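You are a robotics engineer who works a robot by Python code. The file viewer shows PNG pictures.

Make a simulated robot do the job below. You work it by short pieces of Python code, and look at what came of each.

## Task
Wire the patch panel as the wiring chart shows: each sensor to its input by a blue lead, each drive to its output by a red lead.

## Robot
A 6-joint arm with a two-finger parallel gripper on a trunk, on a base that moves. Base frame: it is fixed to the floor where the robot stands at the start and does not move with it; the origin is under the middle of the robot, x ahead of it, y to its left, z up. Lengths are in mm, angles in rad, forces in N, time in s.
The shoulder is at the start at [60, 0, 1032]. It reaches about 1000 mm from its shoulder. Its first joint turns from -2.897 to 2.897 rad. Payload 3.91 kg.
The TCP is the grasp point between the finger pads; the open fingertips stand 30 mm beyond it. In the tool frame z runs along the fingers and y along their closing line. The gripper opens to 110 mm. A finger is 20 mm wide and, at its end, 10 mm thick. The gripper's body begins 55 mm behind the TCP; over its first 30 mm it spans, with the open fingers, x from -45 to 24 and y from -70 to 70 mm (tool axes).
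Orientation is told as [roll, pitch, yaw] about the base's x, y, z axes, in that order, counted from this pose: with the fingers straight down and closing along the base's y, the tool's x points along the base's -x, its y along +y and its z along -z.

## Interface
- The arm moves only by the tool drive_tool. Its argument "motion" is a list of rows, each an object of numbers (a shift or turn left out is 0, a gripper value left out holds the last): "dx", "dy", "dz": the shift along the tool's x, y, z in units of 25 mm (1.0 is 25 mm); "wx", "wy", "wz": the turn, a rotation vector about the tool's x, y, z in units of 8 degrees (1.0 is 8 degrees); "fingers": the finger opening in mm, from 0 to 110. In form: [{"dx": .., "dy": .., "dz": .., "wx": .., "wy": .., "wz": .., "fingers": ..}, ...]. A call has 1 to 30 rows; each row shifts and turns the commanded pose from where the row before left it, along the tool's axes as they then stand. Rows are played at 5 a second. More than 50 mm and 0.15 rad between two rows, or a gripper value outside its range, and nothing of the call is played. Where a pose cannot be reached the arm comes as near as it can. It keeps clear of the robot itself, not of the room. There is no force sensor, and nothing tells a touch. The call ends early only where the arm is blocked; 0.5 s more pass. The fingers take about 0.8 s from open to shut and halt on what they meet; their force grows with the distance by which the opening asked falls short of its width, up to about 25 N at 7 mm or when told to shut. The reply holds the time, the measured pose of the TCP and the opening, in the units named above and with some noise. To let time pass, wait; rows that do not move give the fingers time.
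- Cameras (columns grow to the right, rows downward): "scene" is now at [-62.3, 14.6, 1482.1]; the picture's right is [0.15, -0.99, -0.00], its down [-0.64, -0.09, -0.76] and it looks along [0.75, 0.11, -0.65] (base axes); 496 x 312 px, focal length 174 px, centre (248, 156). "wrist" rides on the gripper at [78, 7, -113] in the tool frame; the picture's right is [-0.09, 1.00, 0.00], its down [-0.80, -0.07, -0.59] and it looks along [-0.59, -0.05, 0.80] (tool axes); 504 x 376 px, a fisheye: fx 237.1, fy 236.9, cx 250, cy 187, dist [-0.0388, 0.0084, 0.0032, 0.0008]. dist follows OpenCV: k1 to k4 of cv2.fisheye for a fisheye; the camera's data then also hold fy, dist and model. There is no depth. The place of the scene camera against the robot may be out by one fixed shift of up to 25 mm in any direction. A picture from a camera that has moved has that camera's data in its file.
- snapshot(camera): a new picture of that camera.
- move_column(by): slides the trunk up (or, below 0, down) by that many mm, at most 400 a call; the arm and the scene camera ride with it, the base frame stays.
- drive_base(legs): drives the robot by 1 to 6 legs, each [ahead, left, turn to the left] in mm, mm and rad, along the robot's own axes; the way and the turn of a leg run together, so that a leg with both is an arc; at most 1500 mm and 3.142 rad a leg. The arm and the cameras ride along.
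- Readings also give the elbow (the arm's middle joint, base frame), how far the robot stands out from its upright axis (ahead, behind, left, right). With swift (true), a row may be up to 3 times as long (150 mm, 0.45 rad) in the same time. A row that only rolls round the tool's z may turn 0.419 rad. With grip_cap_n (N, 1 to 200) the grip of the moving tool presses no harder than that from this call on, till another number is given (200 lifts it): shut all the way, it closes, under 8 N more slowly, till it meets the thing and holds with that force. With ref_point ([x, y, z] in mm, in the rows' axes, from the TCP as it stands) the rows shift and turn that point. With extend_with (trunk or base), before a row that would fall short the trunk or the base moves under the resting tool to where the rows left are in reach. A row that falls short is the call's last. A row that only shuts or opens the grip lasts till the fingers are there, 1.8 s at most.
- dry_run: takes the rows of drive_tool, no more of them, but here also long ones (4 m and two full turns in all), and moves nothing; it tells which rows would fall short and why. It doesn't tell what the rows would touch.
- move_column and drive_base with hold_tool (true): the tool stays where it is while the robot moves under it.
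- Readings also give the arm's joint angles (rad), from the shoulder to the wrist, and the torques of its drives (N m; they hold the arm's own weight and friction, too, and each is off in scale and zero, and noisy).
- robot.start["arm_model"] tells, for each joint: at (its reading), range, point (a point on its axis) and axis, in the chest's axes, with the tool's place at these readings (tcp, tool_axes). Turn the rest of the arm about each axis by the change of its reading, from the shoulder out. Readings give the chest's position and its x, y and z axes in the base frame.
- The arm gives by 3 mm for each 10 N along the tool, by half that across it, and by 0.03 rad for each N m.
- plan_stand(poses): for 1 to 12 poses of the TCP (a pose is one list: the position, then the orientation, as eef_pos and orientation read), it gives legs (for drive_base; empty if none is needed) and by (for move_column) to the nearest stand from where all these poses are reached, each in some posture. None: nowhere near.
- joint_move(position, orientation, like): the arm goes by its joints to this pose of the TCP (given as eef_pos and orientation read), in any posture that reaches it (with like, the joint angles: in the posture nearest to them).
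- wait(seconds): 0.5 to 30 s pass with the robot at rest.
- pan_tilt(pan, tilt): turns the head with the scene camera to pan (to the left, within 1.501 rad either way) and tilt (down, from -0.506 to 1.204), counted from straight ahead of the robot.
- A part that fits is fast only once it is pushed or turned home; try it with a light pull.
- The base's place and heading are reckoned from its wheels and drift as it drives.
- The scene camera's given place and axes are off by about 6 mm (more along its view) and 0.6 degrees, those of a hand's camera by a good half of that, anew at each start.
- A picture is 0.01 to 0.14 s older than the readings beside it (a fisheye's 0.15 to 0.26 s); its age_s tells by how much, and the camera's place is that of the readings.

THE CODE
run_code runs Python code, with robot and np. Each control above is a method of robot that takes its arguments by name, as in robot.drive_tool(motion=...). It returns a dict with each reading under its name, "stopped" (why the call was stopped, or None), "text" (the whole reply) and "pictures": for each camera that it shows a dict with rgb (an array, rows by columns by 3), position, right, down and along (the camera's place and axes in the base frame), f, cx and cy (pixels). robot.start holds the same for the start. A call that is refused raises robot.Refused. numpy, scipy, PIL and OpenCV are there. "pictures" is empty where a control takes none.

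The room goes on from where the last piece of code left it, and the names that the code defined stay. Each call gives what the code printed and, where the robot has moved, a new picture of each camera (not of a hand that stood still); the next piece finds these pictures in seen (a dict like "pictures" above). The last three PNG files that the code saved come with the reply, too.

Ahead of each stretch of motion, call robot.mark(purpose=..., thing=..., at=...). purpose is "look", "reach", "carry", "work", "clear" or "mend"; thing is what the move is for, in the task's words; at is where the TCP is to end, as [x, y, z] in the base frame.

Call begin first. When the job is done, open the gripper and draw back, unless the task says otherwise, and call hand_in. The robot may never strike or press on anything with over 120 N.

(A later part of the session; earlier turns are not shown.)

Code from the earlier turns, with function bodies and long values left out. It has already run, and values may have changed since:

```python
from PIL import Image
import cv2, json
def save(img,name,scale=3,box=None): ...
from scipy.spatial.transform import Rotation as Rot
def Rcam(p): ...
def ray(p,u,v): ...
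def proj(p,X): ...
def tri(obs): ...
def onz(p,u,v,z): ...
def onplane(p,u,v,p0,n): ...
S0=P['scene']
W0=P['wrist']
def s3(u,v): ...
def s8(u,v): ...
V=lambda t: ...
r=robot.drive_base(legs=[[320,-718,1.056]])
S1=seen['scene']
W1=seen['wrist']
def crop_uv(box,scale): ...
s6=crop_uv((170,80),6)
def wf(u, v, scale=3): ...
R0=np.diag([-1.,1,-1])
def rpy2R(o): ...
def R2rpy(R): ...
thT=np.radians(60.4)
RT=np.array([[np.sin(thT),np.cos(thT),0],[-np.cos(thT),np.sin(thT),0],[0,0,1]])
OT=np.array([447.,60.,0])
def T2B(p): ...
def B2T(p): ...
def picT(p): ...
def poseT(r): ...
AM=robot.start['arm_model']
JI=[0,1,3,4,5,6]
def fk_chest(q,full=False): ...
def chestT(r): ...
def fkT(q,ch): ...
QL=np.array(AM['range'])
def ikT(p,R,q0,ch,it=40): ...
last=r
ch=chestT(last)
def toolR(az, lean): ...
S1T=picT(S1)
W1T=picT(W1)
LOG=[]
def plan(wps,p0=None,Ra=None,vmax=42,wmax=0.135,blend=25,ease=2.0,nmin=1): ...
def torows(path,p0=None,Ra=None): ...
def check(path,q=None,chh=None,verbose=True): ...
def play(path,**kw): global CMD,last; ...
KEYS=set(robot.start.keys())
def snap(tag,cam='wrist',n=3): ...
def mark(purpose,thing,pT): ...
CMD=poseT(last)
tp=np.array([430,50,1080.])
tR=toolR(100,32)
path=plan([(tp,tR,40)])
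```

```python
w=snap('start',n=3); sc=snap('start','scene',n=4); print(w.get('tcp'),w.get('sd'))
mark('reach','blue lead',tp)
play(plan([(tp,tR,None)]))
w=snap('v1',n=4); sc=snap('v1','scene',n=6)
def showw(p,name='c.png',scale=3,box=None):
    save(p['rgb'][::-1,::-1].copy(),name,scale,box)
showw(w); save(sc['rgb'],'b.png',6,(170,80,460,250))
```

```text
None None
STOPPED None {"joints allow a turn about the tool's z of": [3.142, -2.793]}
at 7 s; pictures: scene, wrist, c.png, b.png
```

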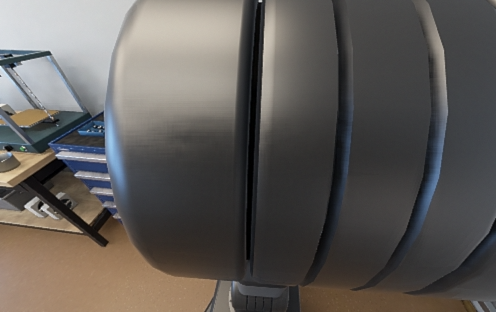

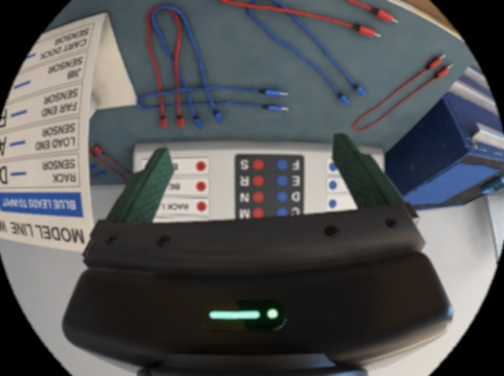

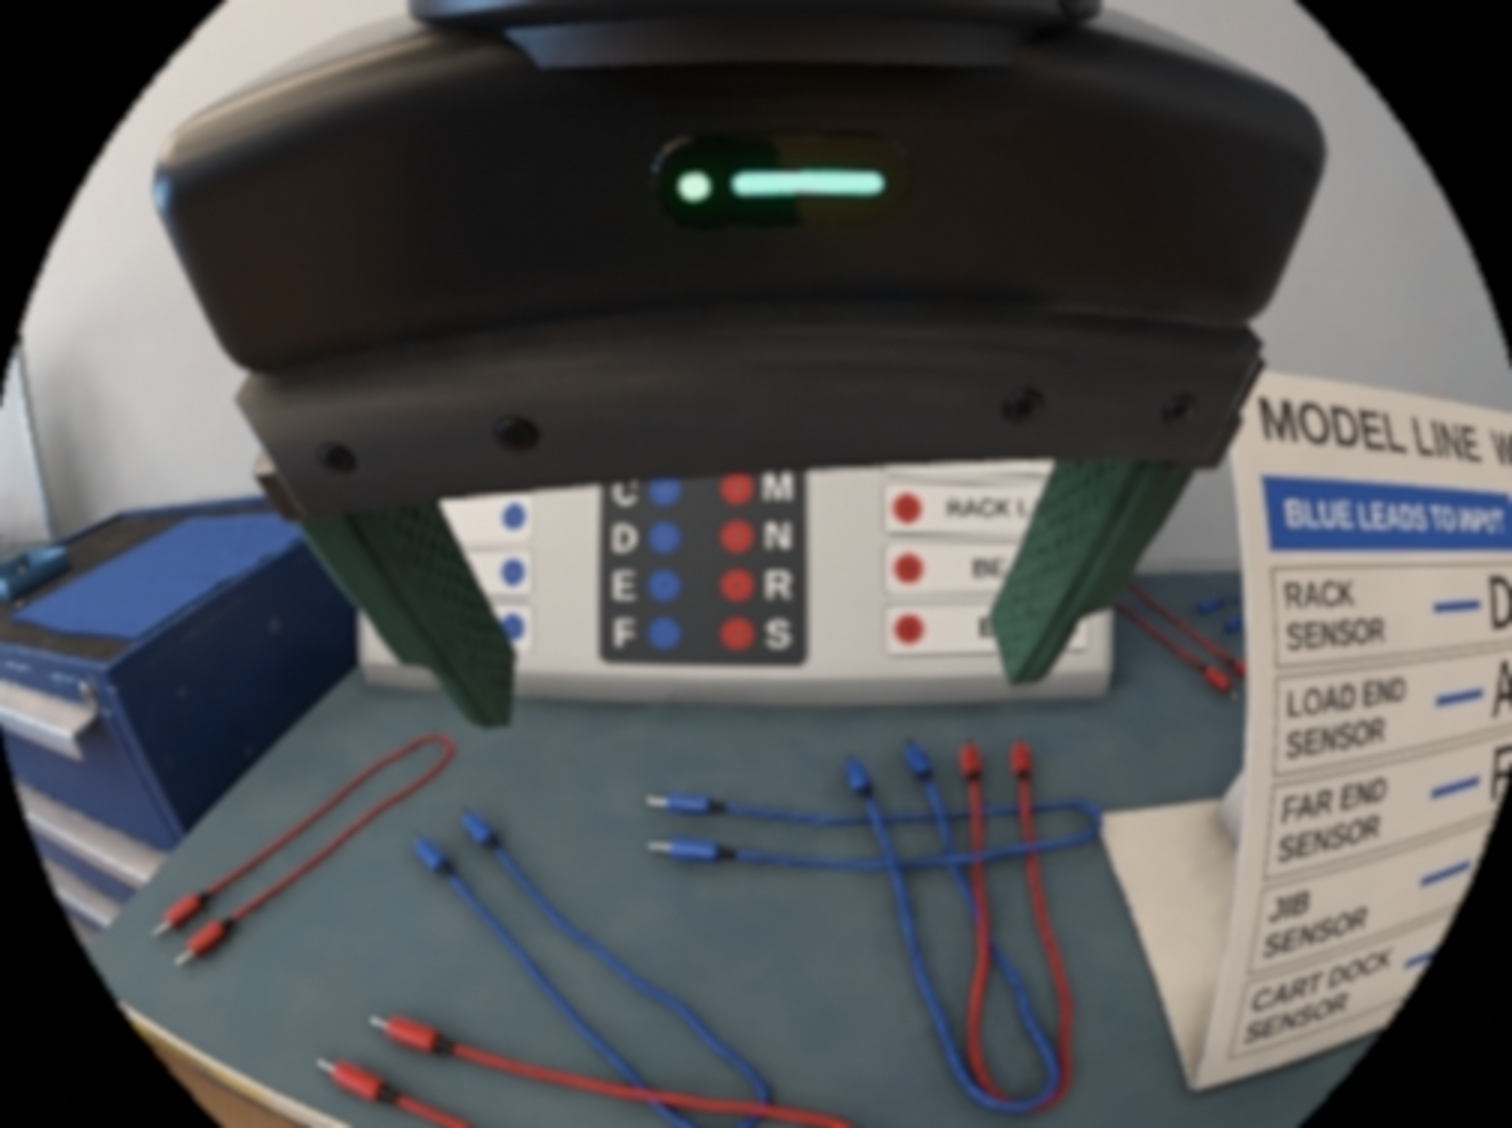

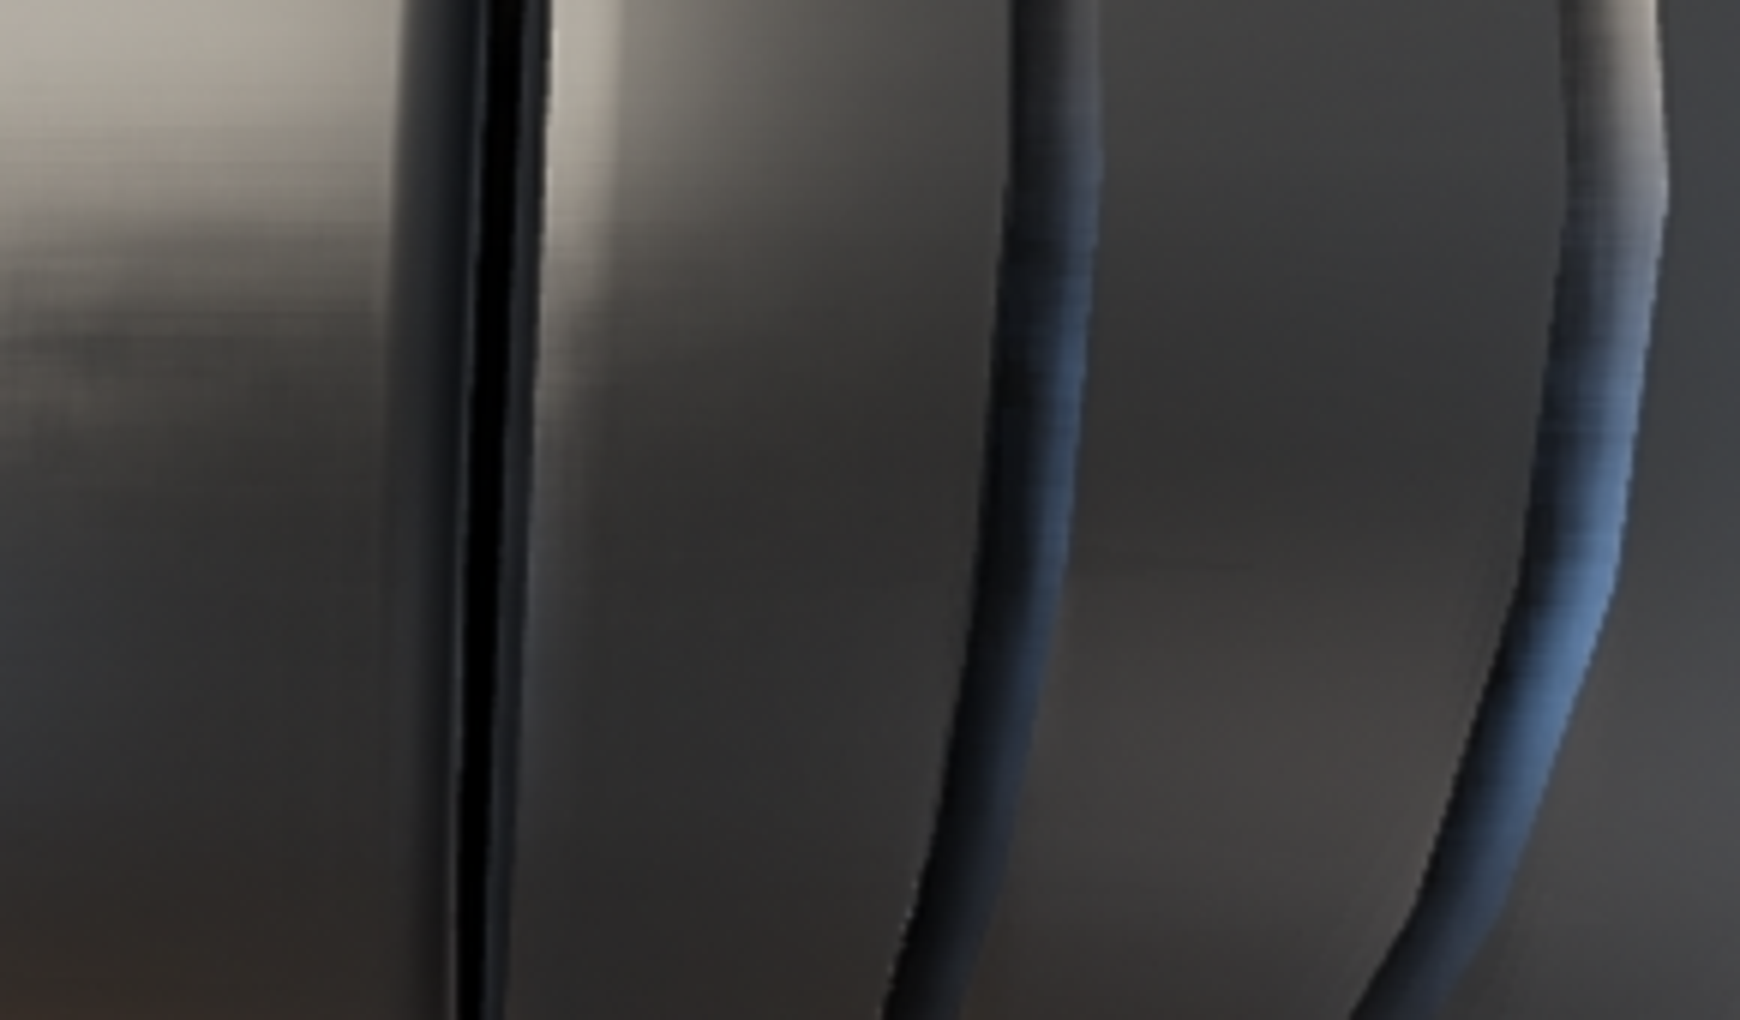

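```python
KEYS|={"joints allow a turn about the tool's z of"}
print(last['text'])
CMD=(tp,tR)
rr=robot.snapshot(camera='wrist'); print(rr.keys(), rr['text'])
def mount(pic,r):
    p=np.array(r['eef_pos']);R=rpy2R(r['orientation']); return R.T@(pic['position']-p), R.T@Rcam(pic)
for a,b in [(W0,robot.start),(W1,r),(seen['wrist'],last)]:
    m=mount(a,b);print(m[0],np.round(m[1].T,4).tolist())
for i in range(6):
    q=robot.snapshot(camera='wrist')['pictures']['wrist'];print(q['position'],np.round(q['along'],4).tolist(),q['age_s'])
showw(w,'c.png',8,(190,150,400,310))
showw(w,'d.png',8,(30,230,240,376))
```

```text
clock: 6.8
eef_pos: [845.0, -108.5, 1082.0]
orientation: [0.003, -0.56, 1.23]
finger_gap: 109.8
joint angles: [-0.077, -0.03, 0.0, 2.039, 0.12, 0.581, -0.201]
joint torques: [0.94, -5.43, 0.42, -8.92, -0.86, -0.6, -0.06]
elbow: [619.4, -454.6, 1460.1]
joints allow a turn about the tool's z of: [3.142, -2.793]
trunk travel left (down, up): [-447.0, 93.0]
robot x, y, heading: [614.1, -445.0, 1.034]
stands out: [445.0, 280.0, 280.0, 280.0]
chest position: [614.6, -448.7, 1030.7]
chest axes: [[0.5116, 0.8592, 0.0001], [-0.8592, 0.5116, 0.0], [0.0, -0.0001, 1.0]]
head pan, tilt: [0.148, 0.707]
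dict_keys(['stopped', 'text', 'taken', 'pictures']) taken
[  78.82    7.32 -112.72] [[-0.0867, 0.9962, 0.0005], [-0.8006, -0.0693, -0.5952], [-0.5929, -0.052, 0.8036]]
[  78.41    6.55 -112.62] [[-0.0854, 0.9963, -0.0008], [-0.8011, -0.0691, -0.5945], [-0.5924, -0.0501, 0.8041]]
[  80.26    6.58 -111.44] [[-0.0885, 0.9961, -0.0003], [-0.8004, -0.0713, -0.5952], [-0.5929, -0.0525, 0.8036]]
[ 796.6 -226.3 1133.8] [0.3578, 0.8591, -0.366] 0.226
[ 796.6 -226.3 1133.8] [0.3578, 0.8591, -0.366] 0.226
[ 796.6 -226.3 1133.8] [0.3578, 0.8591, -0.366] 0.226
[ 796.6 -226.3 1133.8] [0.3578, 0.8591, -0.366] 0.226
[ 796.6 -226.3 1133.8] [0.3578, 0.8591, -0.366] 0.226
[ 796.6 -226.3 1133.8] [0.3578, 0.8591, -0.366] 0.226
at 7 s; pictures: c.png, d.png
```

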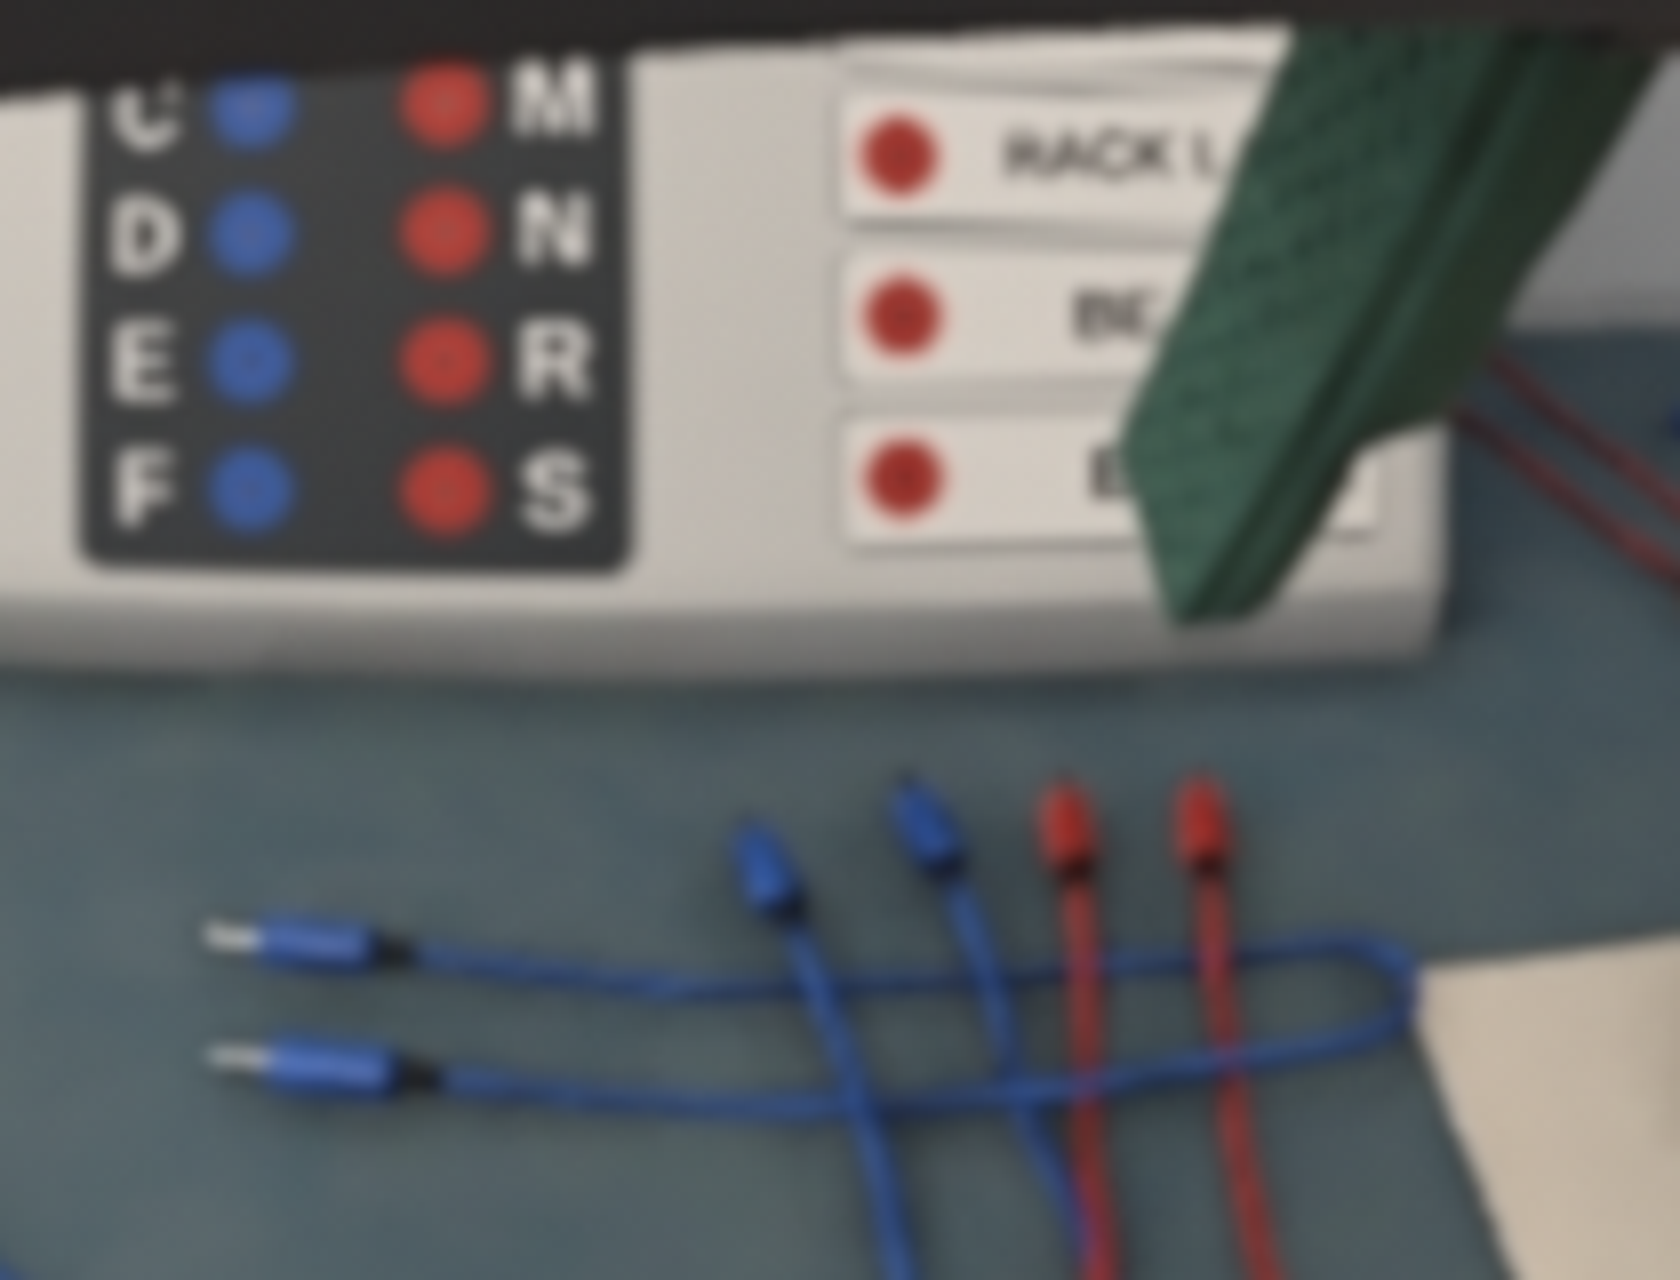

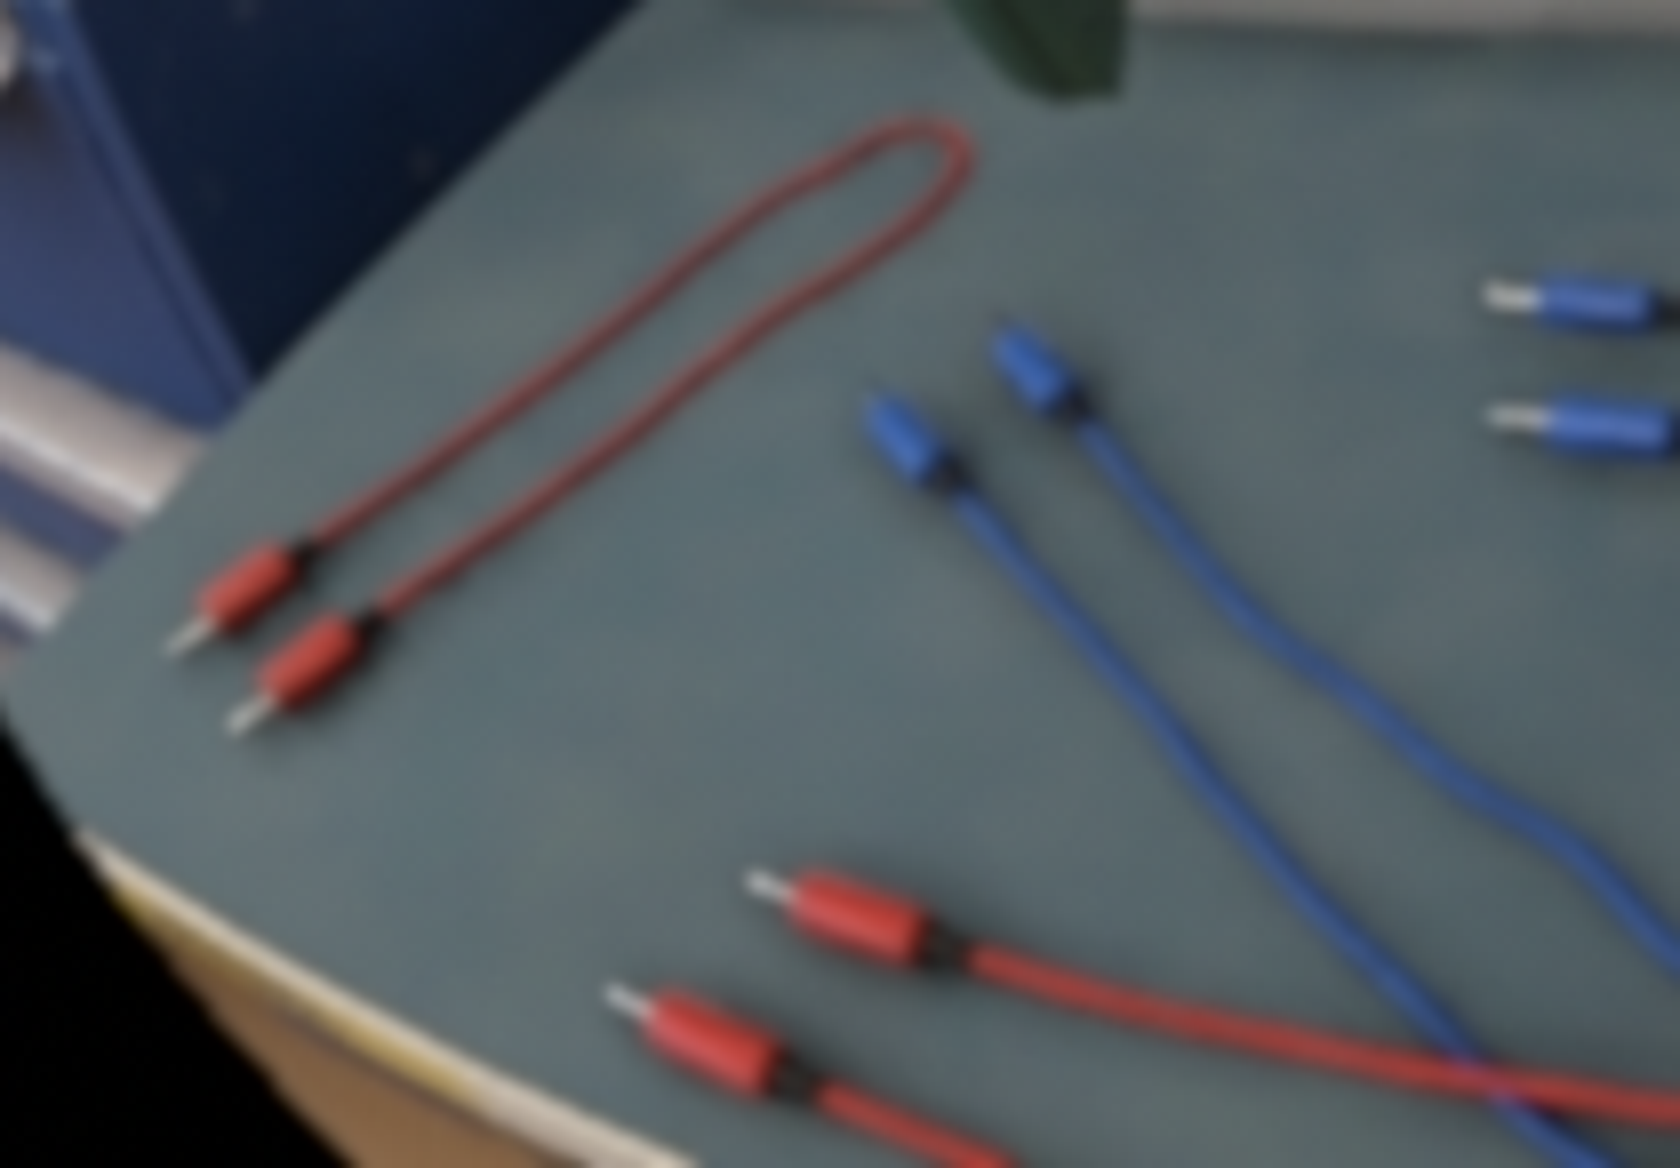

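```python
def rect(p,o,ex,ey,wmm,hmm,ppm=2,grid=0,lab=(0,0)):
    # picture of the plane o+a*ex+b*ey, a to the right, b upward
    a=(np.arange(int(wmm*ppm))+.5)/ppm; b=hmm-(np.arange(int(hmm*ppm))+.5)/ppm
    X=np.asarray(o,float)+a[None,:,None]*np.asarray(ex,float)+b[:,None,None]*np.asarray(ey,float)
    uv=proj(p,X).astype(np.float32)
    im=cv2.remap(p['rgb'],uv[...,0],uv[...,1],cv2.INTER_CUBIC)
    if grid:
        for g in range(int(np.ceil(lab[0]/grid))*grid,int(lab[0]+wmm),grid):
            x=int((g-lab[0])*ppm); cv2.line(im,(x,0),(x,8),(255,255,0),1); cv2.putText(im,str(g),(x+2,20),0,0.45,(255,255,0),1)
            for h in range(int(np.ceil(lab[1]/grid))*grid,int(lab[1]+hmm),grid):
                y=int((hmm-(h-lab[1]))*ppm); cv2.drawMarker(im,(x,y),(255,255,0),cv2.MARKER_CROSS,5,1)
        for h in range(int(np.ceil(lab[1]/grid))*grid,int(lab[1]+hmm),grid):
            y=int((hmm-(h-lab[1]))*ppm); cv2.putText(im,str(h),(2,y-2),0,0.45,(255,255,0),1)
    return im
def top(p,s0,s1,n0,n1,z=845,ppm=2,grid=50,name='t.png'):
    im=rect(p,[s0,n0,z],[1,0,0],[0,1,0],s1-s0,n1-n0,ppm,grid,(s0,n0))
    if name: Image.fromarray(im).save(name)
    return im
V1=w
top(V1,0,800,-30,420,z=845,name='t1.png');top(W1T,0,800,-30,420,z=845,name='t2.png');top(picT(S0),0,1150,-30,620,z=845,ppm=1.4,name='t3.png');
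```

```text
at 7 s; pictures: t1.png, t2.png, t3.png
```

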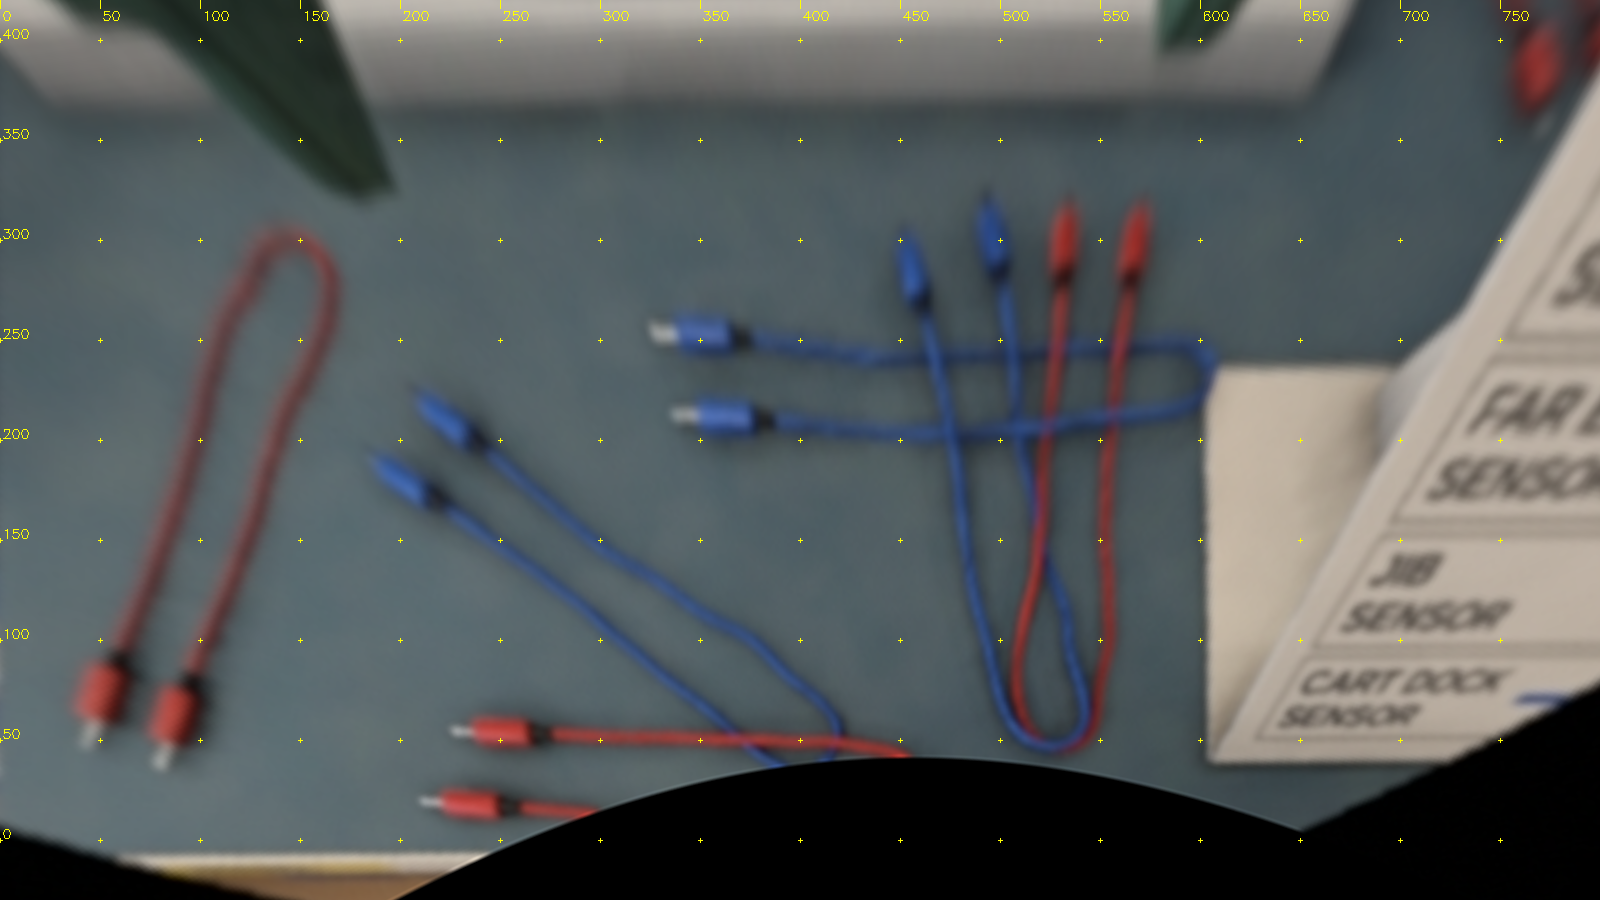

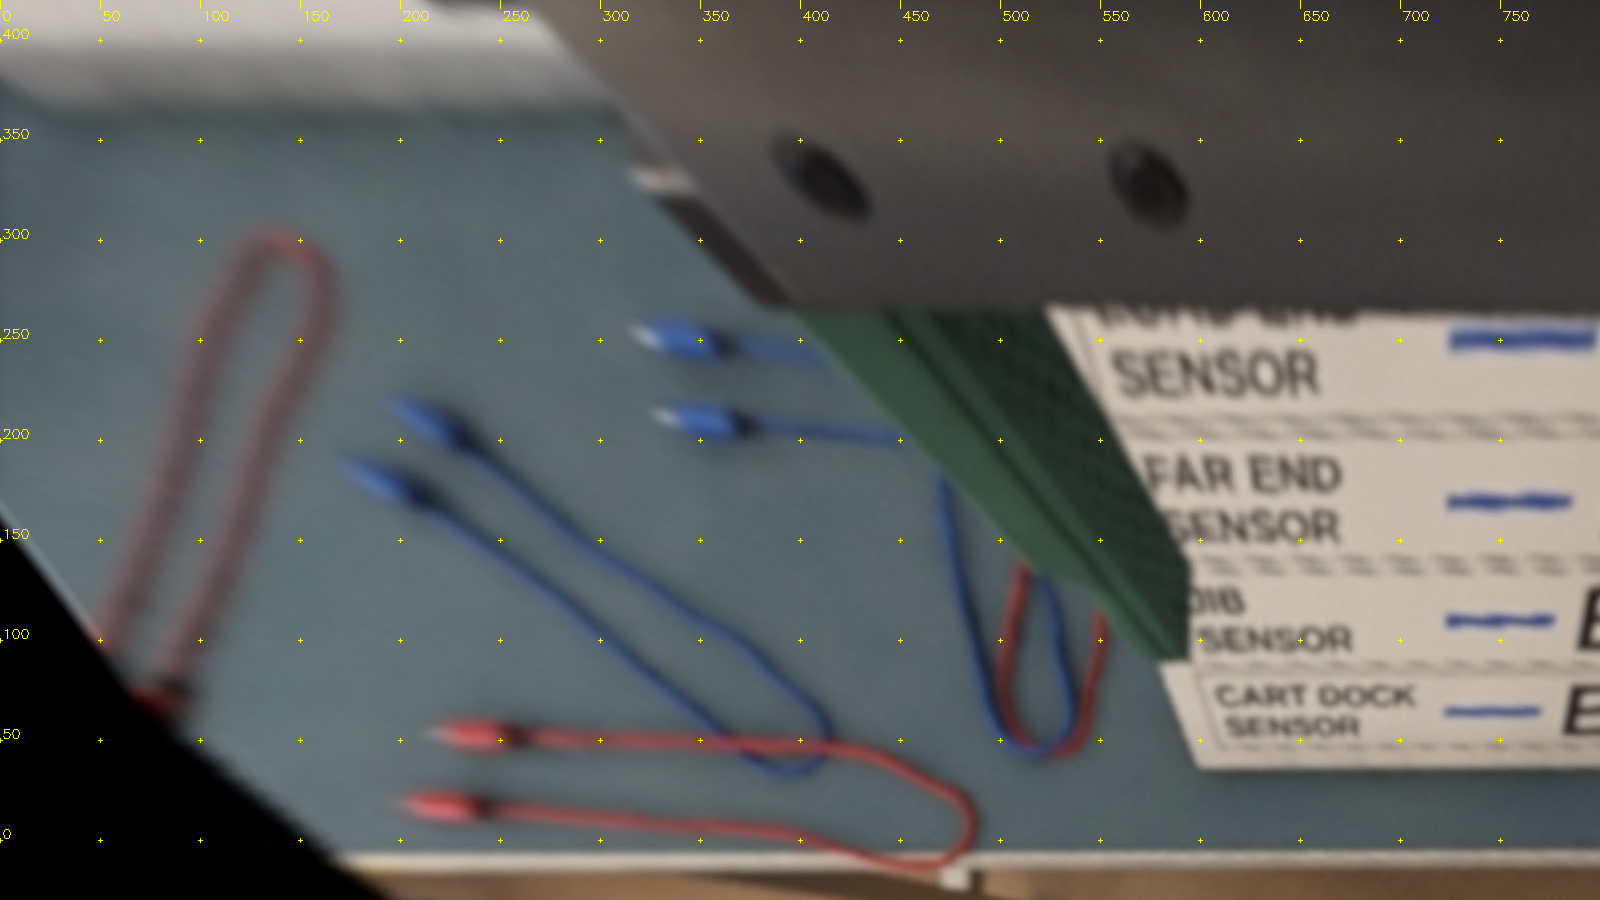

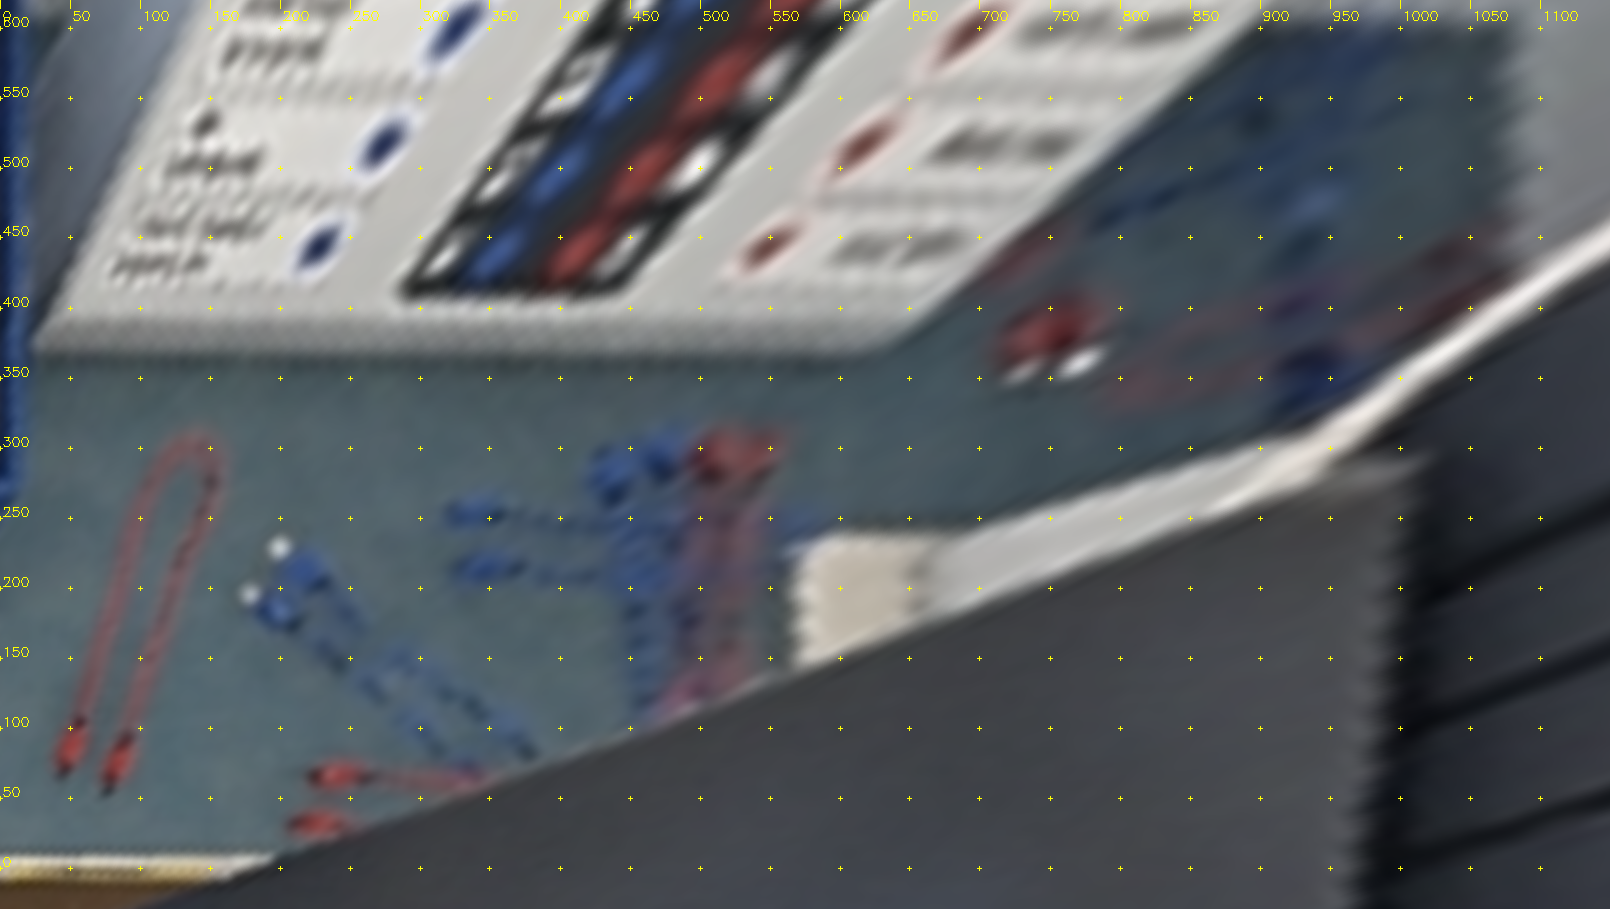

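```python
from scipy.optimize import least_squares
from scipy import ndimage as ndi
def chroma(rgb,col):
    f=rgb.astype(np.float32)
    return f[...,2]-f[...,0] if col=='b' else f[...,0]-f[...,1]
def centroid(p,uv,col,rad=7):
    c=chroma(p.get('frgb',p['rgb']),col); u,v=uv
    for _ in range(4):
        yy,xx=np.mgrid[0:c.shape[0],0:c.shape[1]]; d=np.hypot(xx-u,yy-v); m=d<=rad
        bg=np.median(c[(d>rad-1)&(d<=rad+1)]); pk=np.percentile(c[m],90)
        wt=np.clip((c-bg)/(pk-bg+1e-6),0.2,0.7)-0.2; wt*=m
        u=(wt*xx).sum()/wt.sum(); v=(wt*yy).sum()/wt.sum()
    return np.array([u,v])
V0=LOG[0]
obsV1={'D':(664,537),'E':(664,586),'F':(664,634),'N':(737,537),'R':(737,586),'S':(737,634),'d3':(907,508),'d4':(908,569),'d5':(908,629),'s3':(513,517),'s4':(513,572)}
obsV0={'s1':(119,240),'s2':(125,284),'s3':(133,328),'s4':(142,372),'s5':(152,416)}
COL=lambda k:'b' if (k[0]=='s' or k in 'ABCDEF') else 'r'
OBS=[]
for k,v in obsV1.items(): OBS.append((V1,k,centroid(V1,wf(*v),COL(k),7.5)))
for k,v in obsV0.items(): OBS.append((V0,k,centroid(V0,wf(*v),COL(k),6)))
# layout params: origin (mid between F and S), yaw, tilt, half gap, pitch, outer column offset, its first row, its pitch
def panel(x):
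    o=x[:3];R=Rot.from_euler('ZXY',[x[3],-x[4],x[5]]).as_matrix()
    ex=R[:,0];ev=R[:,2];en=-R[:,1]
    hg,pc,so,v0,po=x[6:11];L={}
    for i,k in enumerate('FEDCBA'):L[k]=(-hg,i*pc)
    for i,k in enumerate('SRNMLK'):L[k]=(hg,i*pc)
    for i in range(5):
        L['s%d'%(5-i)]=(-so,v0+i*po);L['d%d'%(5-i)]=(so+x[11],v0+i*po)
    return {k:o+a*ex+b*ev for k,(a,b) in L.items()},ex,ev,en,L
x0=np.array([335,390,900,0,np.radians(23),0,27,35,150,5,43,0.])
def res(x):
    Sx=panel(x)[0]; return np.r_[np.concatenate([proj(p,Sx[k])-uv for p,k,uv in OBS]),x[5]*300,x[11]]
so=least_squares(res,x0);PX=so.x;print(PX,np.degrees(PX[3:6]));print(so.fun.round(2))
SK,EX,EV,EN,LAY=panel(PX);print(SK)
def pview(p,name='p.png',a0=-320,a1=320,b0=-70,b1=260,ppm=2.4,off=0,marks=True):
    im=rect(p,PX[:3]+a0*EX+b0*EV+off*EN,EX,EV,a1-a0,b1-b0,ppm)
    if marks:
        for k,(a,b) in LAY.items(): cv2.drawMarker(im,(int((a-a0)*ppm),int((b1-b)*ppm)),(255,255,0),cv2.MARKER_CROSS,7,1)
    if name: Image.fromarray(im).save(name)
    return im
pview(V1,'p1.png');pview(LOG[1],'p2.png');pview(picT(S0),'p3.png');
```

```text
[342.85 377.27 900.83   0.01   0.44   0.    27.3   35.41 151.61   2.45  43.82  -0.07] [ 0.35 25.31  0.01]
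[ 0.06 -0.07  0.05  0.02  0.07 -0.02  0.06  0.02  0.06  0.06  0.05 -0.02 -0.06  0.14 -0.04  0.07 -0.06 -0.05 -0.15 -0.15 -0.04  0.03  0.02  0.02
  0.01 -0.08 -0.01 -0.01 -0.02  0.01 -0.06 -0.    0.07 -0.07]
{'F': array([315.55, 377.11, 900.83]), 'E': array([315.47, 392.24, 932.84]), 'D': array([315.39, 407.37, 964.85]), 'C': array([315.3 , 422.51, 996.85]), 'B': array([ 315.22,  437.64, 1028.86]), 'A': array([ 315.14,  452.78, 1060.87]), 'S': array([370.14, 377.43, 900.82]), 'R': array([370.06, 392.57, 932.83]), 'N': array([369.98, 407.7 , 964.83]), 'M': array([369.89, 422.83, 996.84]), 'L': array([ 369.81,  437.97, 1028.85]), 'K': array([ 369.73,  453.1 , 1060.86]), 's5': array([191.24, 377.41, 903.07]), 'd5': array([494.37, 379.22, 903.01]), 's4': array([191.13, 396.14, 942.69]), 'd4': array([494.27, 397.95, 942.62]), 's3': array([191.03, 414.88, 982.3 ]), 'd3': array([494.17, 416.68, 982.24]), 's2': array([ 190.93,  433.61, 1021.92]), 'd2': array([ 494.06,  435.41, 1021.85]), 's1': array([ 190.82,  452.34, 1061.54]), 'd1': array([ 493.96,  454.15, 1061.47])}
at 7 s; pictures: p1.png, p2.png, p3.png
```

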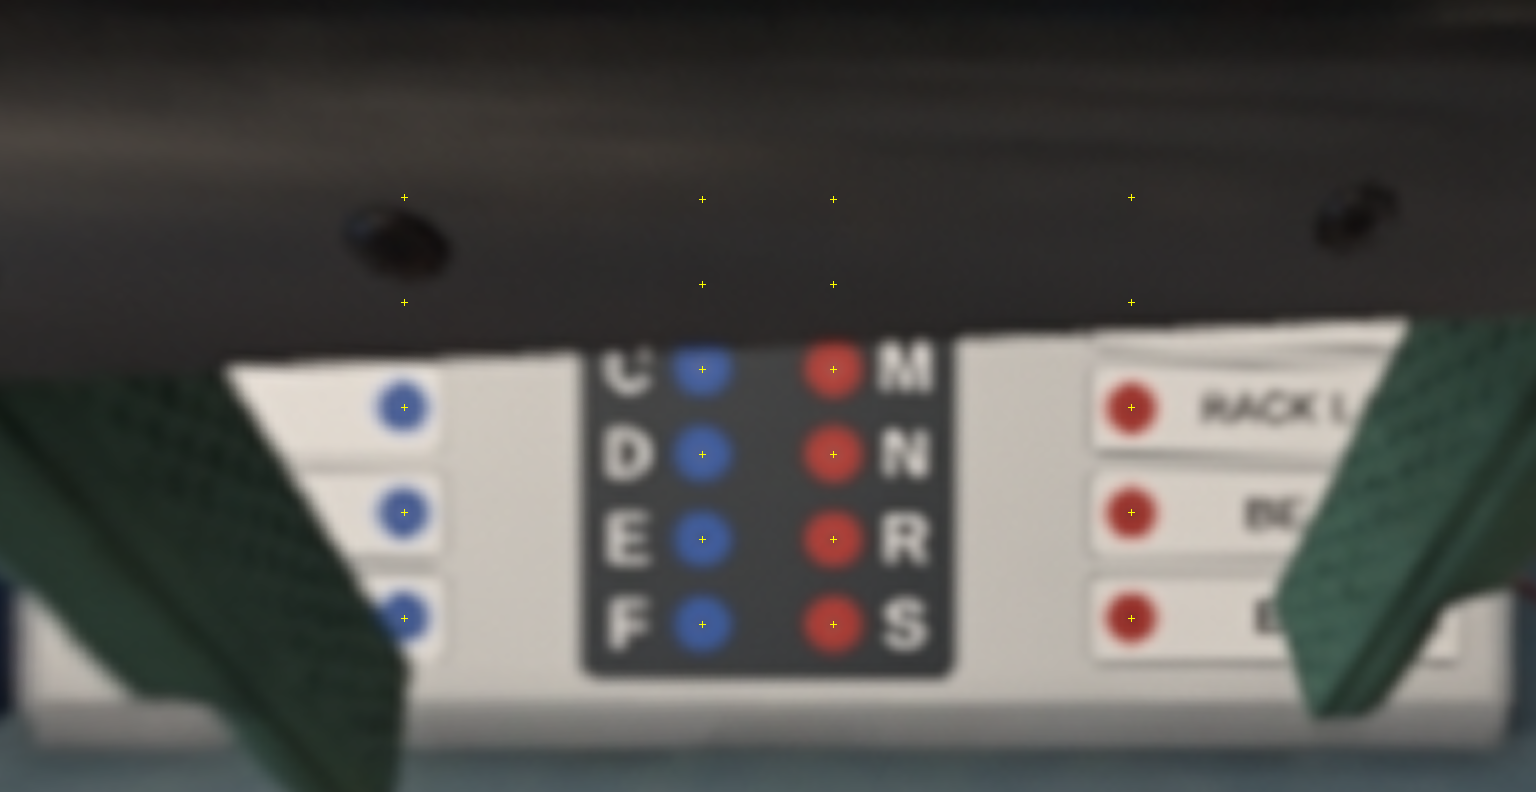

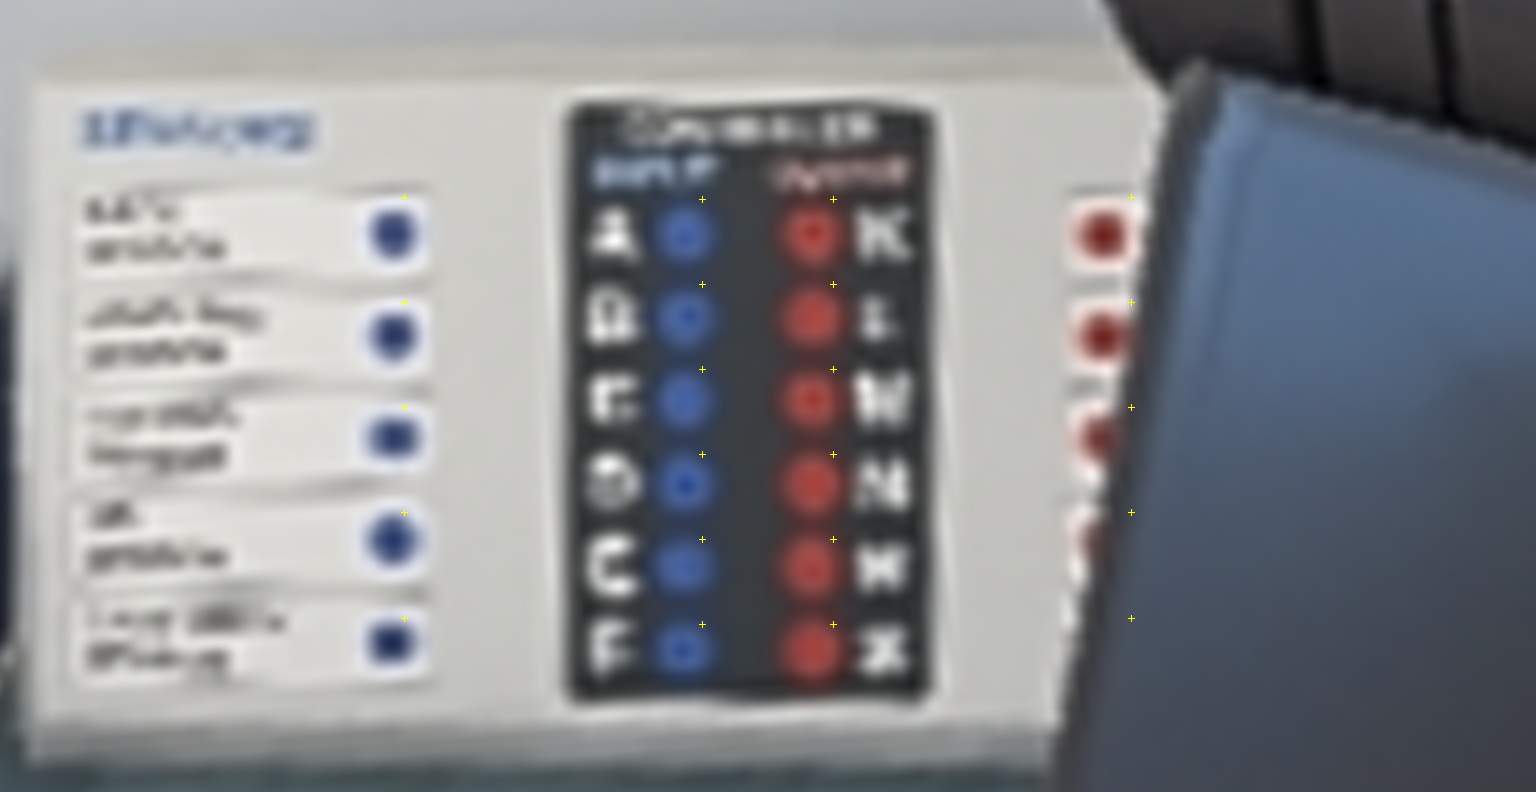

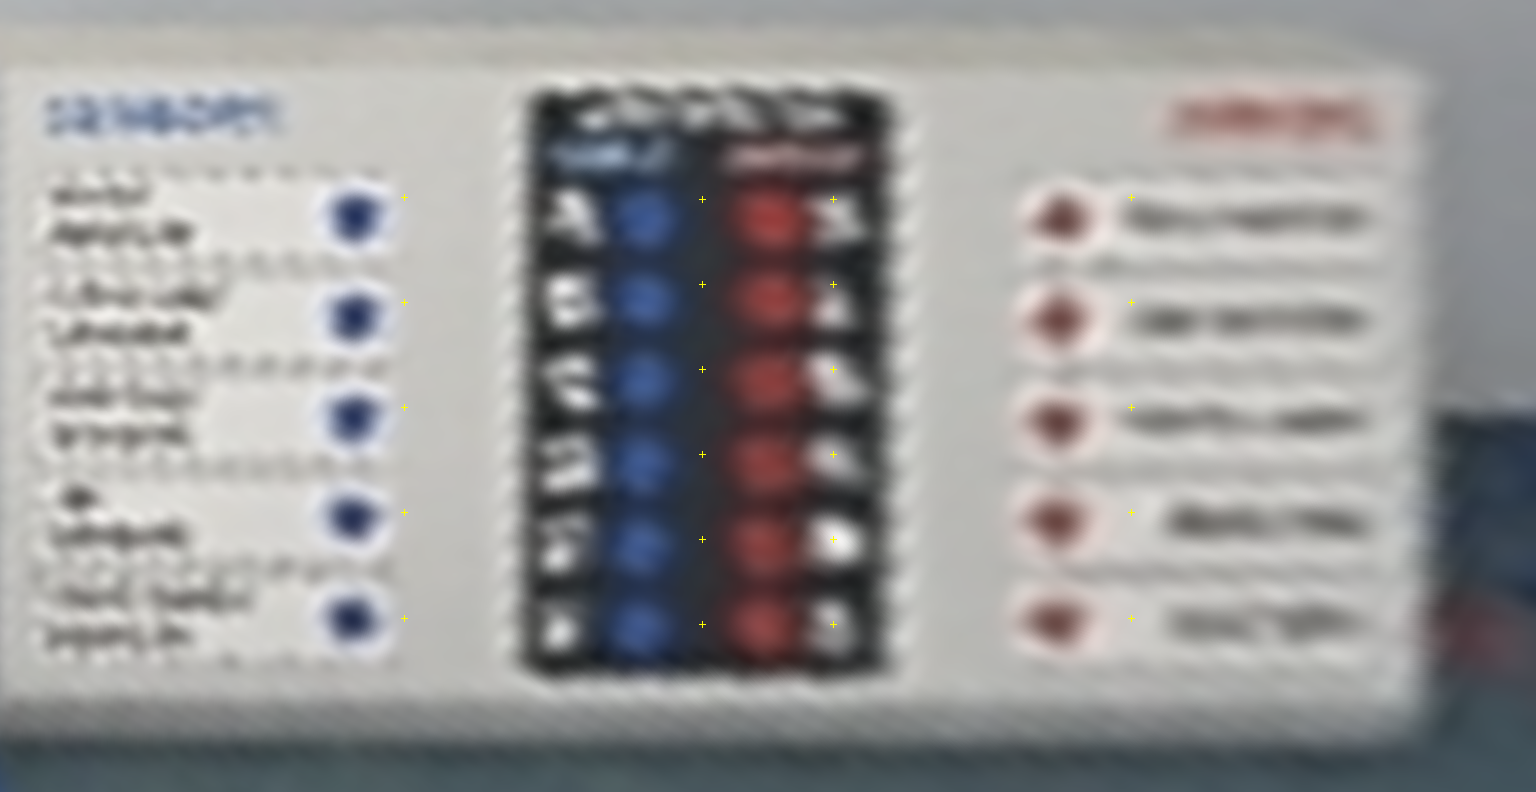

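```python
SC=LOG[1]; qS=r['joint angles']; chS=chestT(r)
P_,Rt,pts,axs=fkT(qS,chS)
def armpts(q,chh):
    P_,Rt,pts,axs=fkT(q,chh)
    w7=P_-205*Rt[:,2]            # on the tool axis, at joint 6
    w5=pts[4]+axs[4]*((w7-pts[4])@axs[4])
    return dict(tcp=P_,R=Rt,w7=w7,w5=w5,f0=pts[4],el=pts[3],sh=pts[1],a6=axs[5],a5=axs[4],a4=axs[3])
A=armpts(qS,chS)
sc_=10;box=(335,85,445,200)
im=np.array(Image.fromarray(SC['rgb']).crop(box).resize(((box[2]-box[0])*sc_,(box[3]-box[1])*sc_),Image.BICUBIC))
im=np.clip((im/255.)**0.6*255,0,255).astype(np.uint8)
def px(X): u=proj(SC,X); return (int((u[0]-box[0]+.5)*sc_),int((u[1]-box[1]+.5)*sc_))
def tl(v): return A['tcp']+A['R']@np.array(v,float)
for a,b in [(A['w7'],A['w5']),(A['w5'],A['f0']),(A['w7'],A['tcp'])]: cv2.line(im,px(a),px(b),(255,255,0),1)
for z in(-55,-85):
    c=[tl([x,y,z]) for x,y in[(-45,-70),(24,-70),(24,70),(-45,70)]]
    for i in range(4): cv2.line(im,px(c[i]),px(c[(i+1)%4]),(255,0,0),1)
for y in(-55,55): cv2.line(im,px(tl([-10,y,30])),px(tl([10,y,30])),(255,0,255),1)
cv2.circle(im,px(tl([78,7,-113])),5,(0,255,255),1)
for c0,ax in[(A['w7'],A['a6']),(tl([0,0,-135]),A['R'][:,2])]:
    e1=np.cross(ax,[.3,.5,.8]);e1/=np.linalg.norm(e1);e2=np.cross(ax,e1)
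    for t in np.linspace(0,6.28,40): cv2.circle(im,px(c0+40*(np.cos(t)*e1+np.sin(t)*e2)),1,(0,255,0),-1)
Image.fromarray(im).save('a.png')
# chart corners
print(onz(V1,*wf(1195,1088),847), onz(V1,*wf(1103,815),847))
for s in (600,605,610): print(onplane(V1,*wf(1268,372),np.array([s,0,0.]),np.array([1.,0,0])),onplane(V1,*wf(1243,790),np.array([s,0,0.]),np.array([1.,0,0])))
```

```text
[605.43  38.82 847.  ] [608.02 232.09 847.  ]
[ 600.    143.53 1117.39] [600.   102.67 970.96]
[ 605.    150.63 1116.86] [605.   108.45 965.7 ]
[ 610.    157.74 1116.33] [610.   114.24 960.43]
at 7 s; pictures: a.png
```

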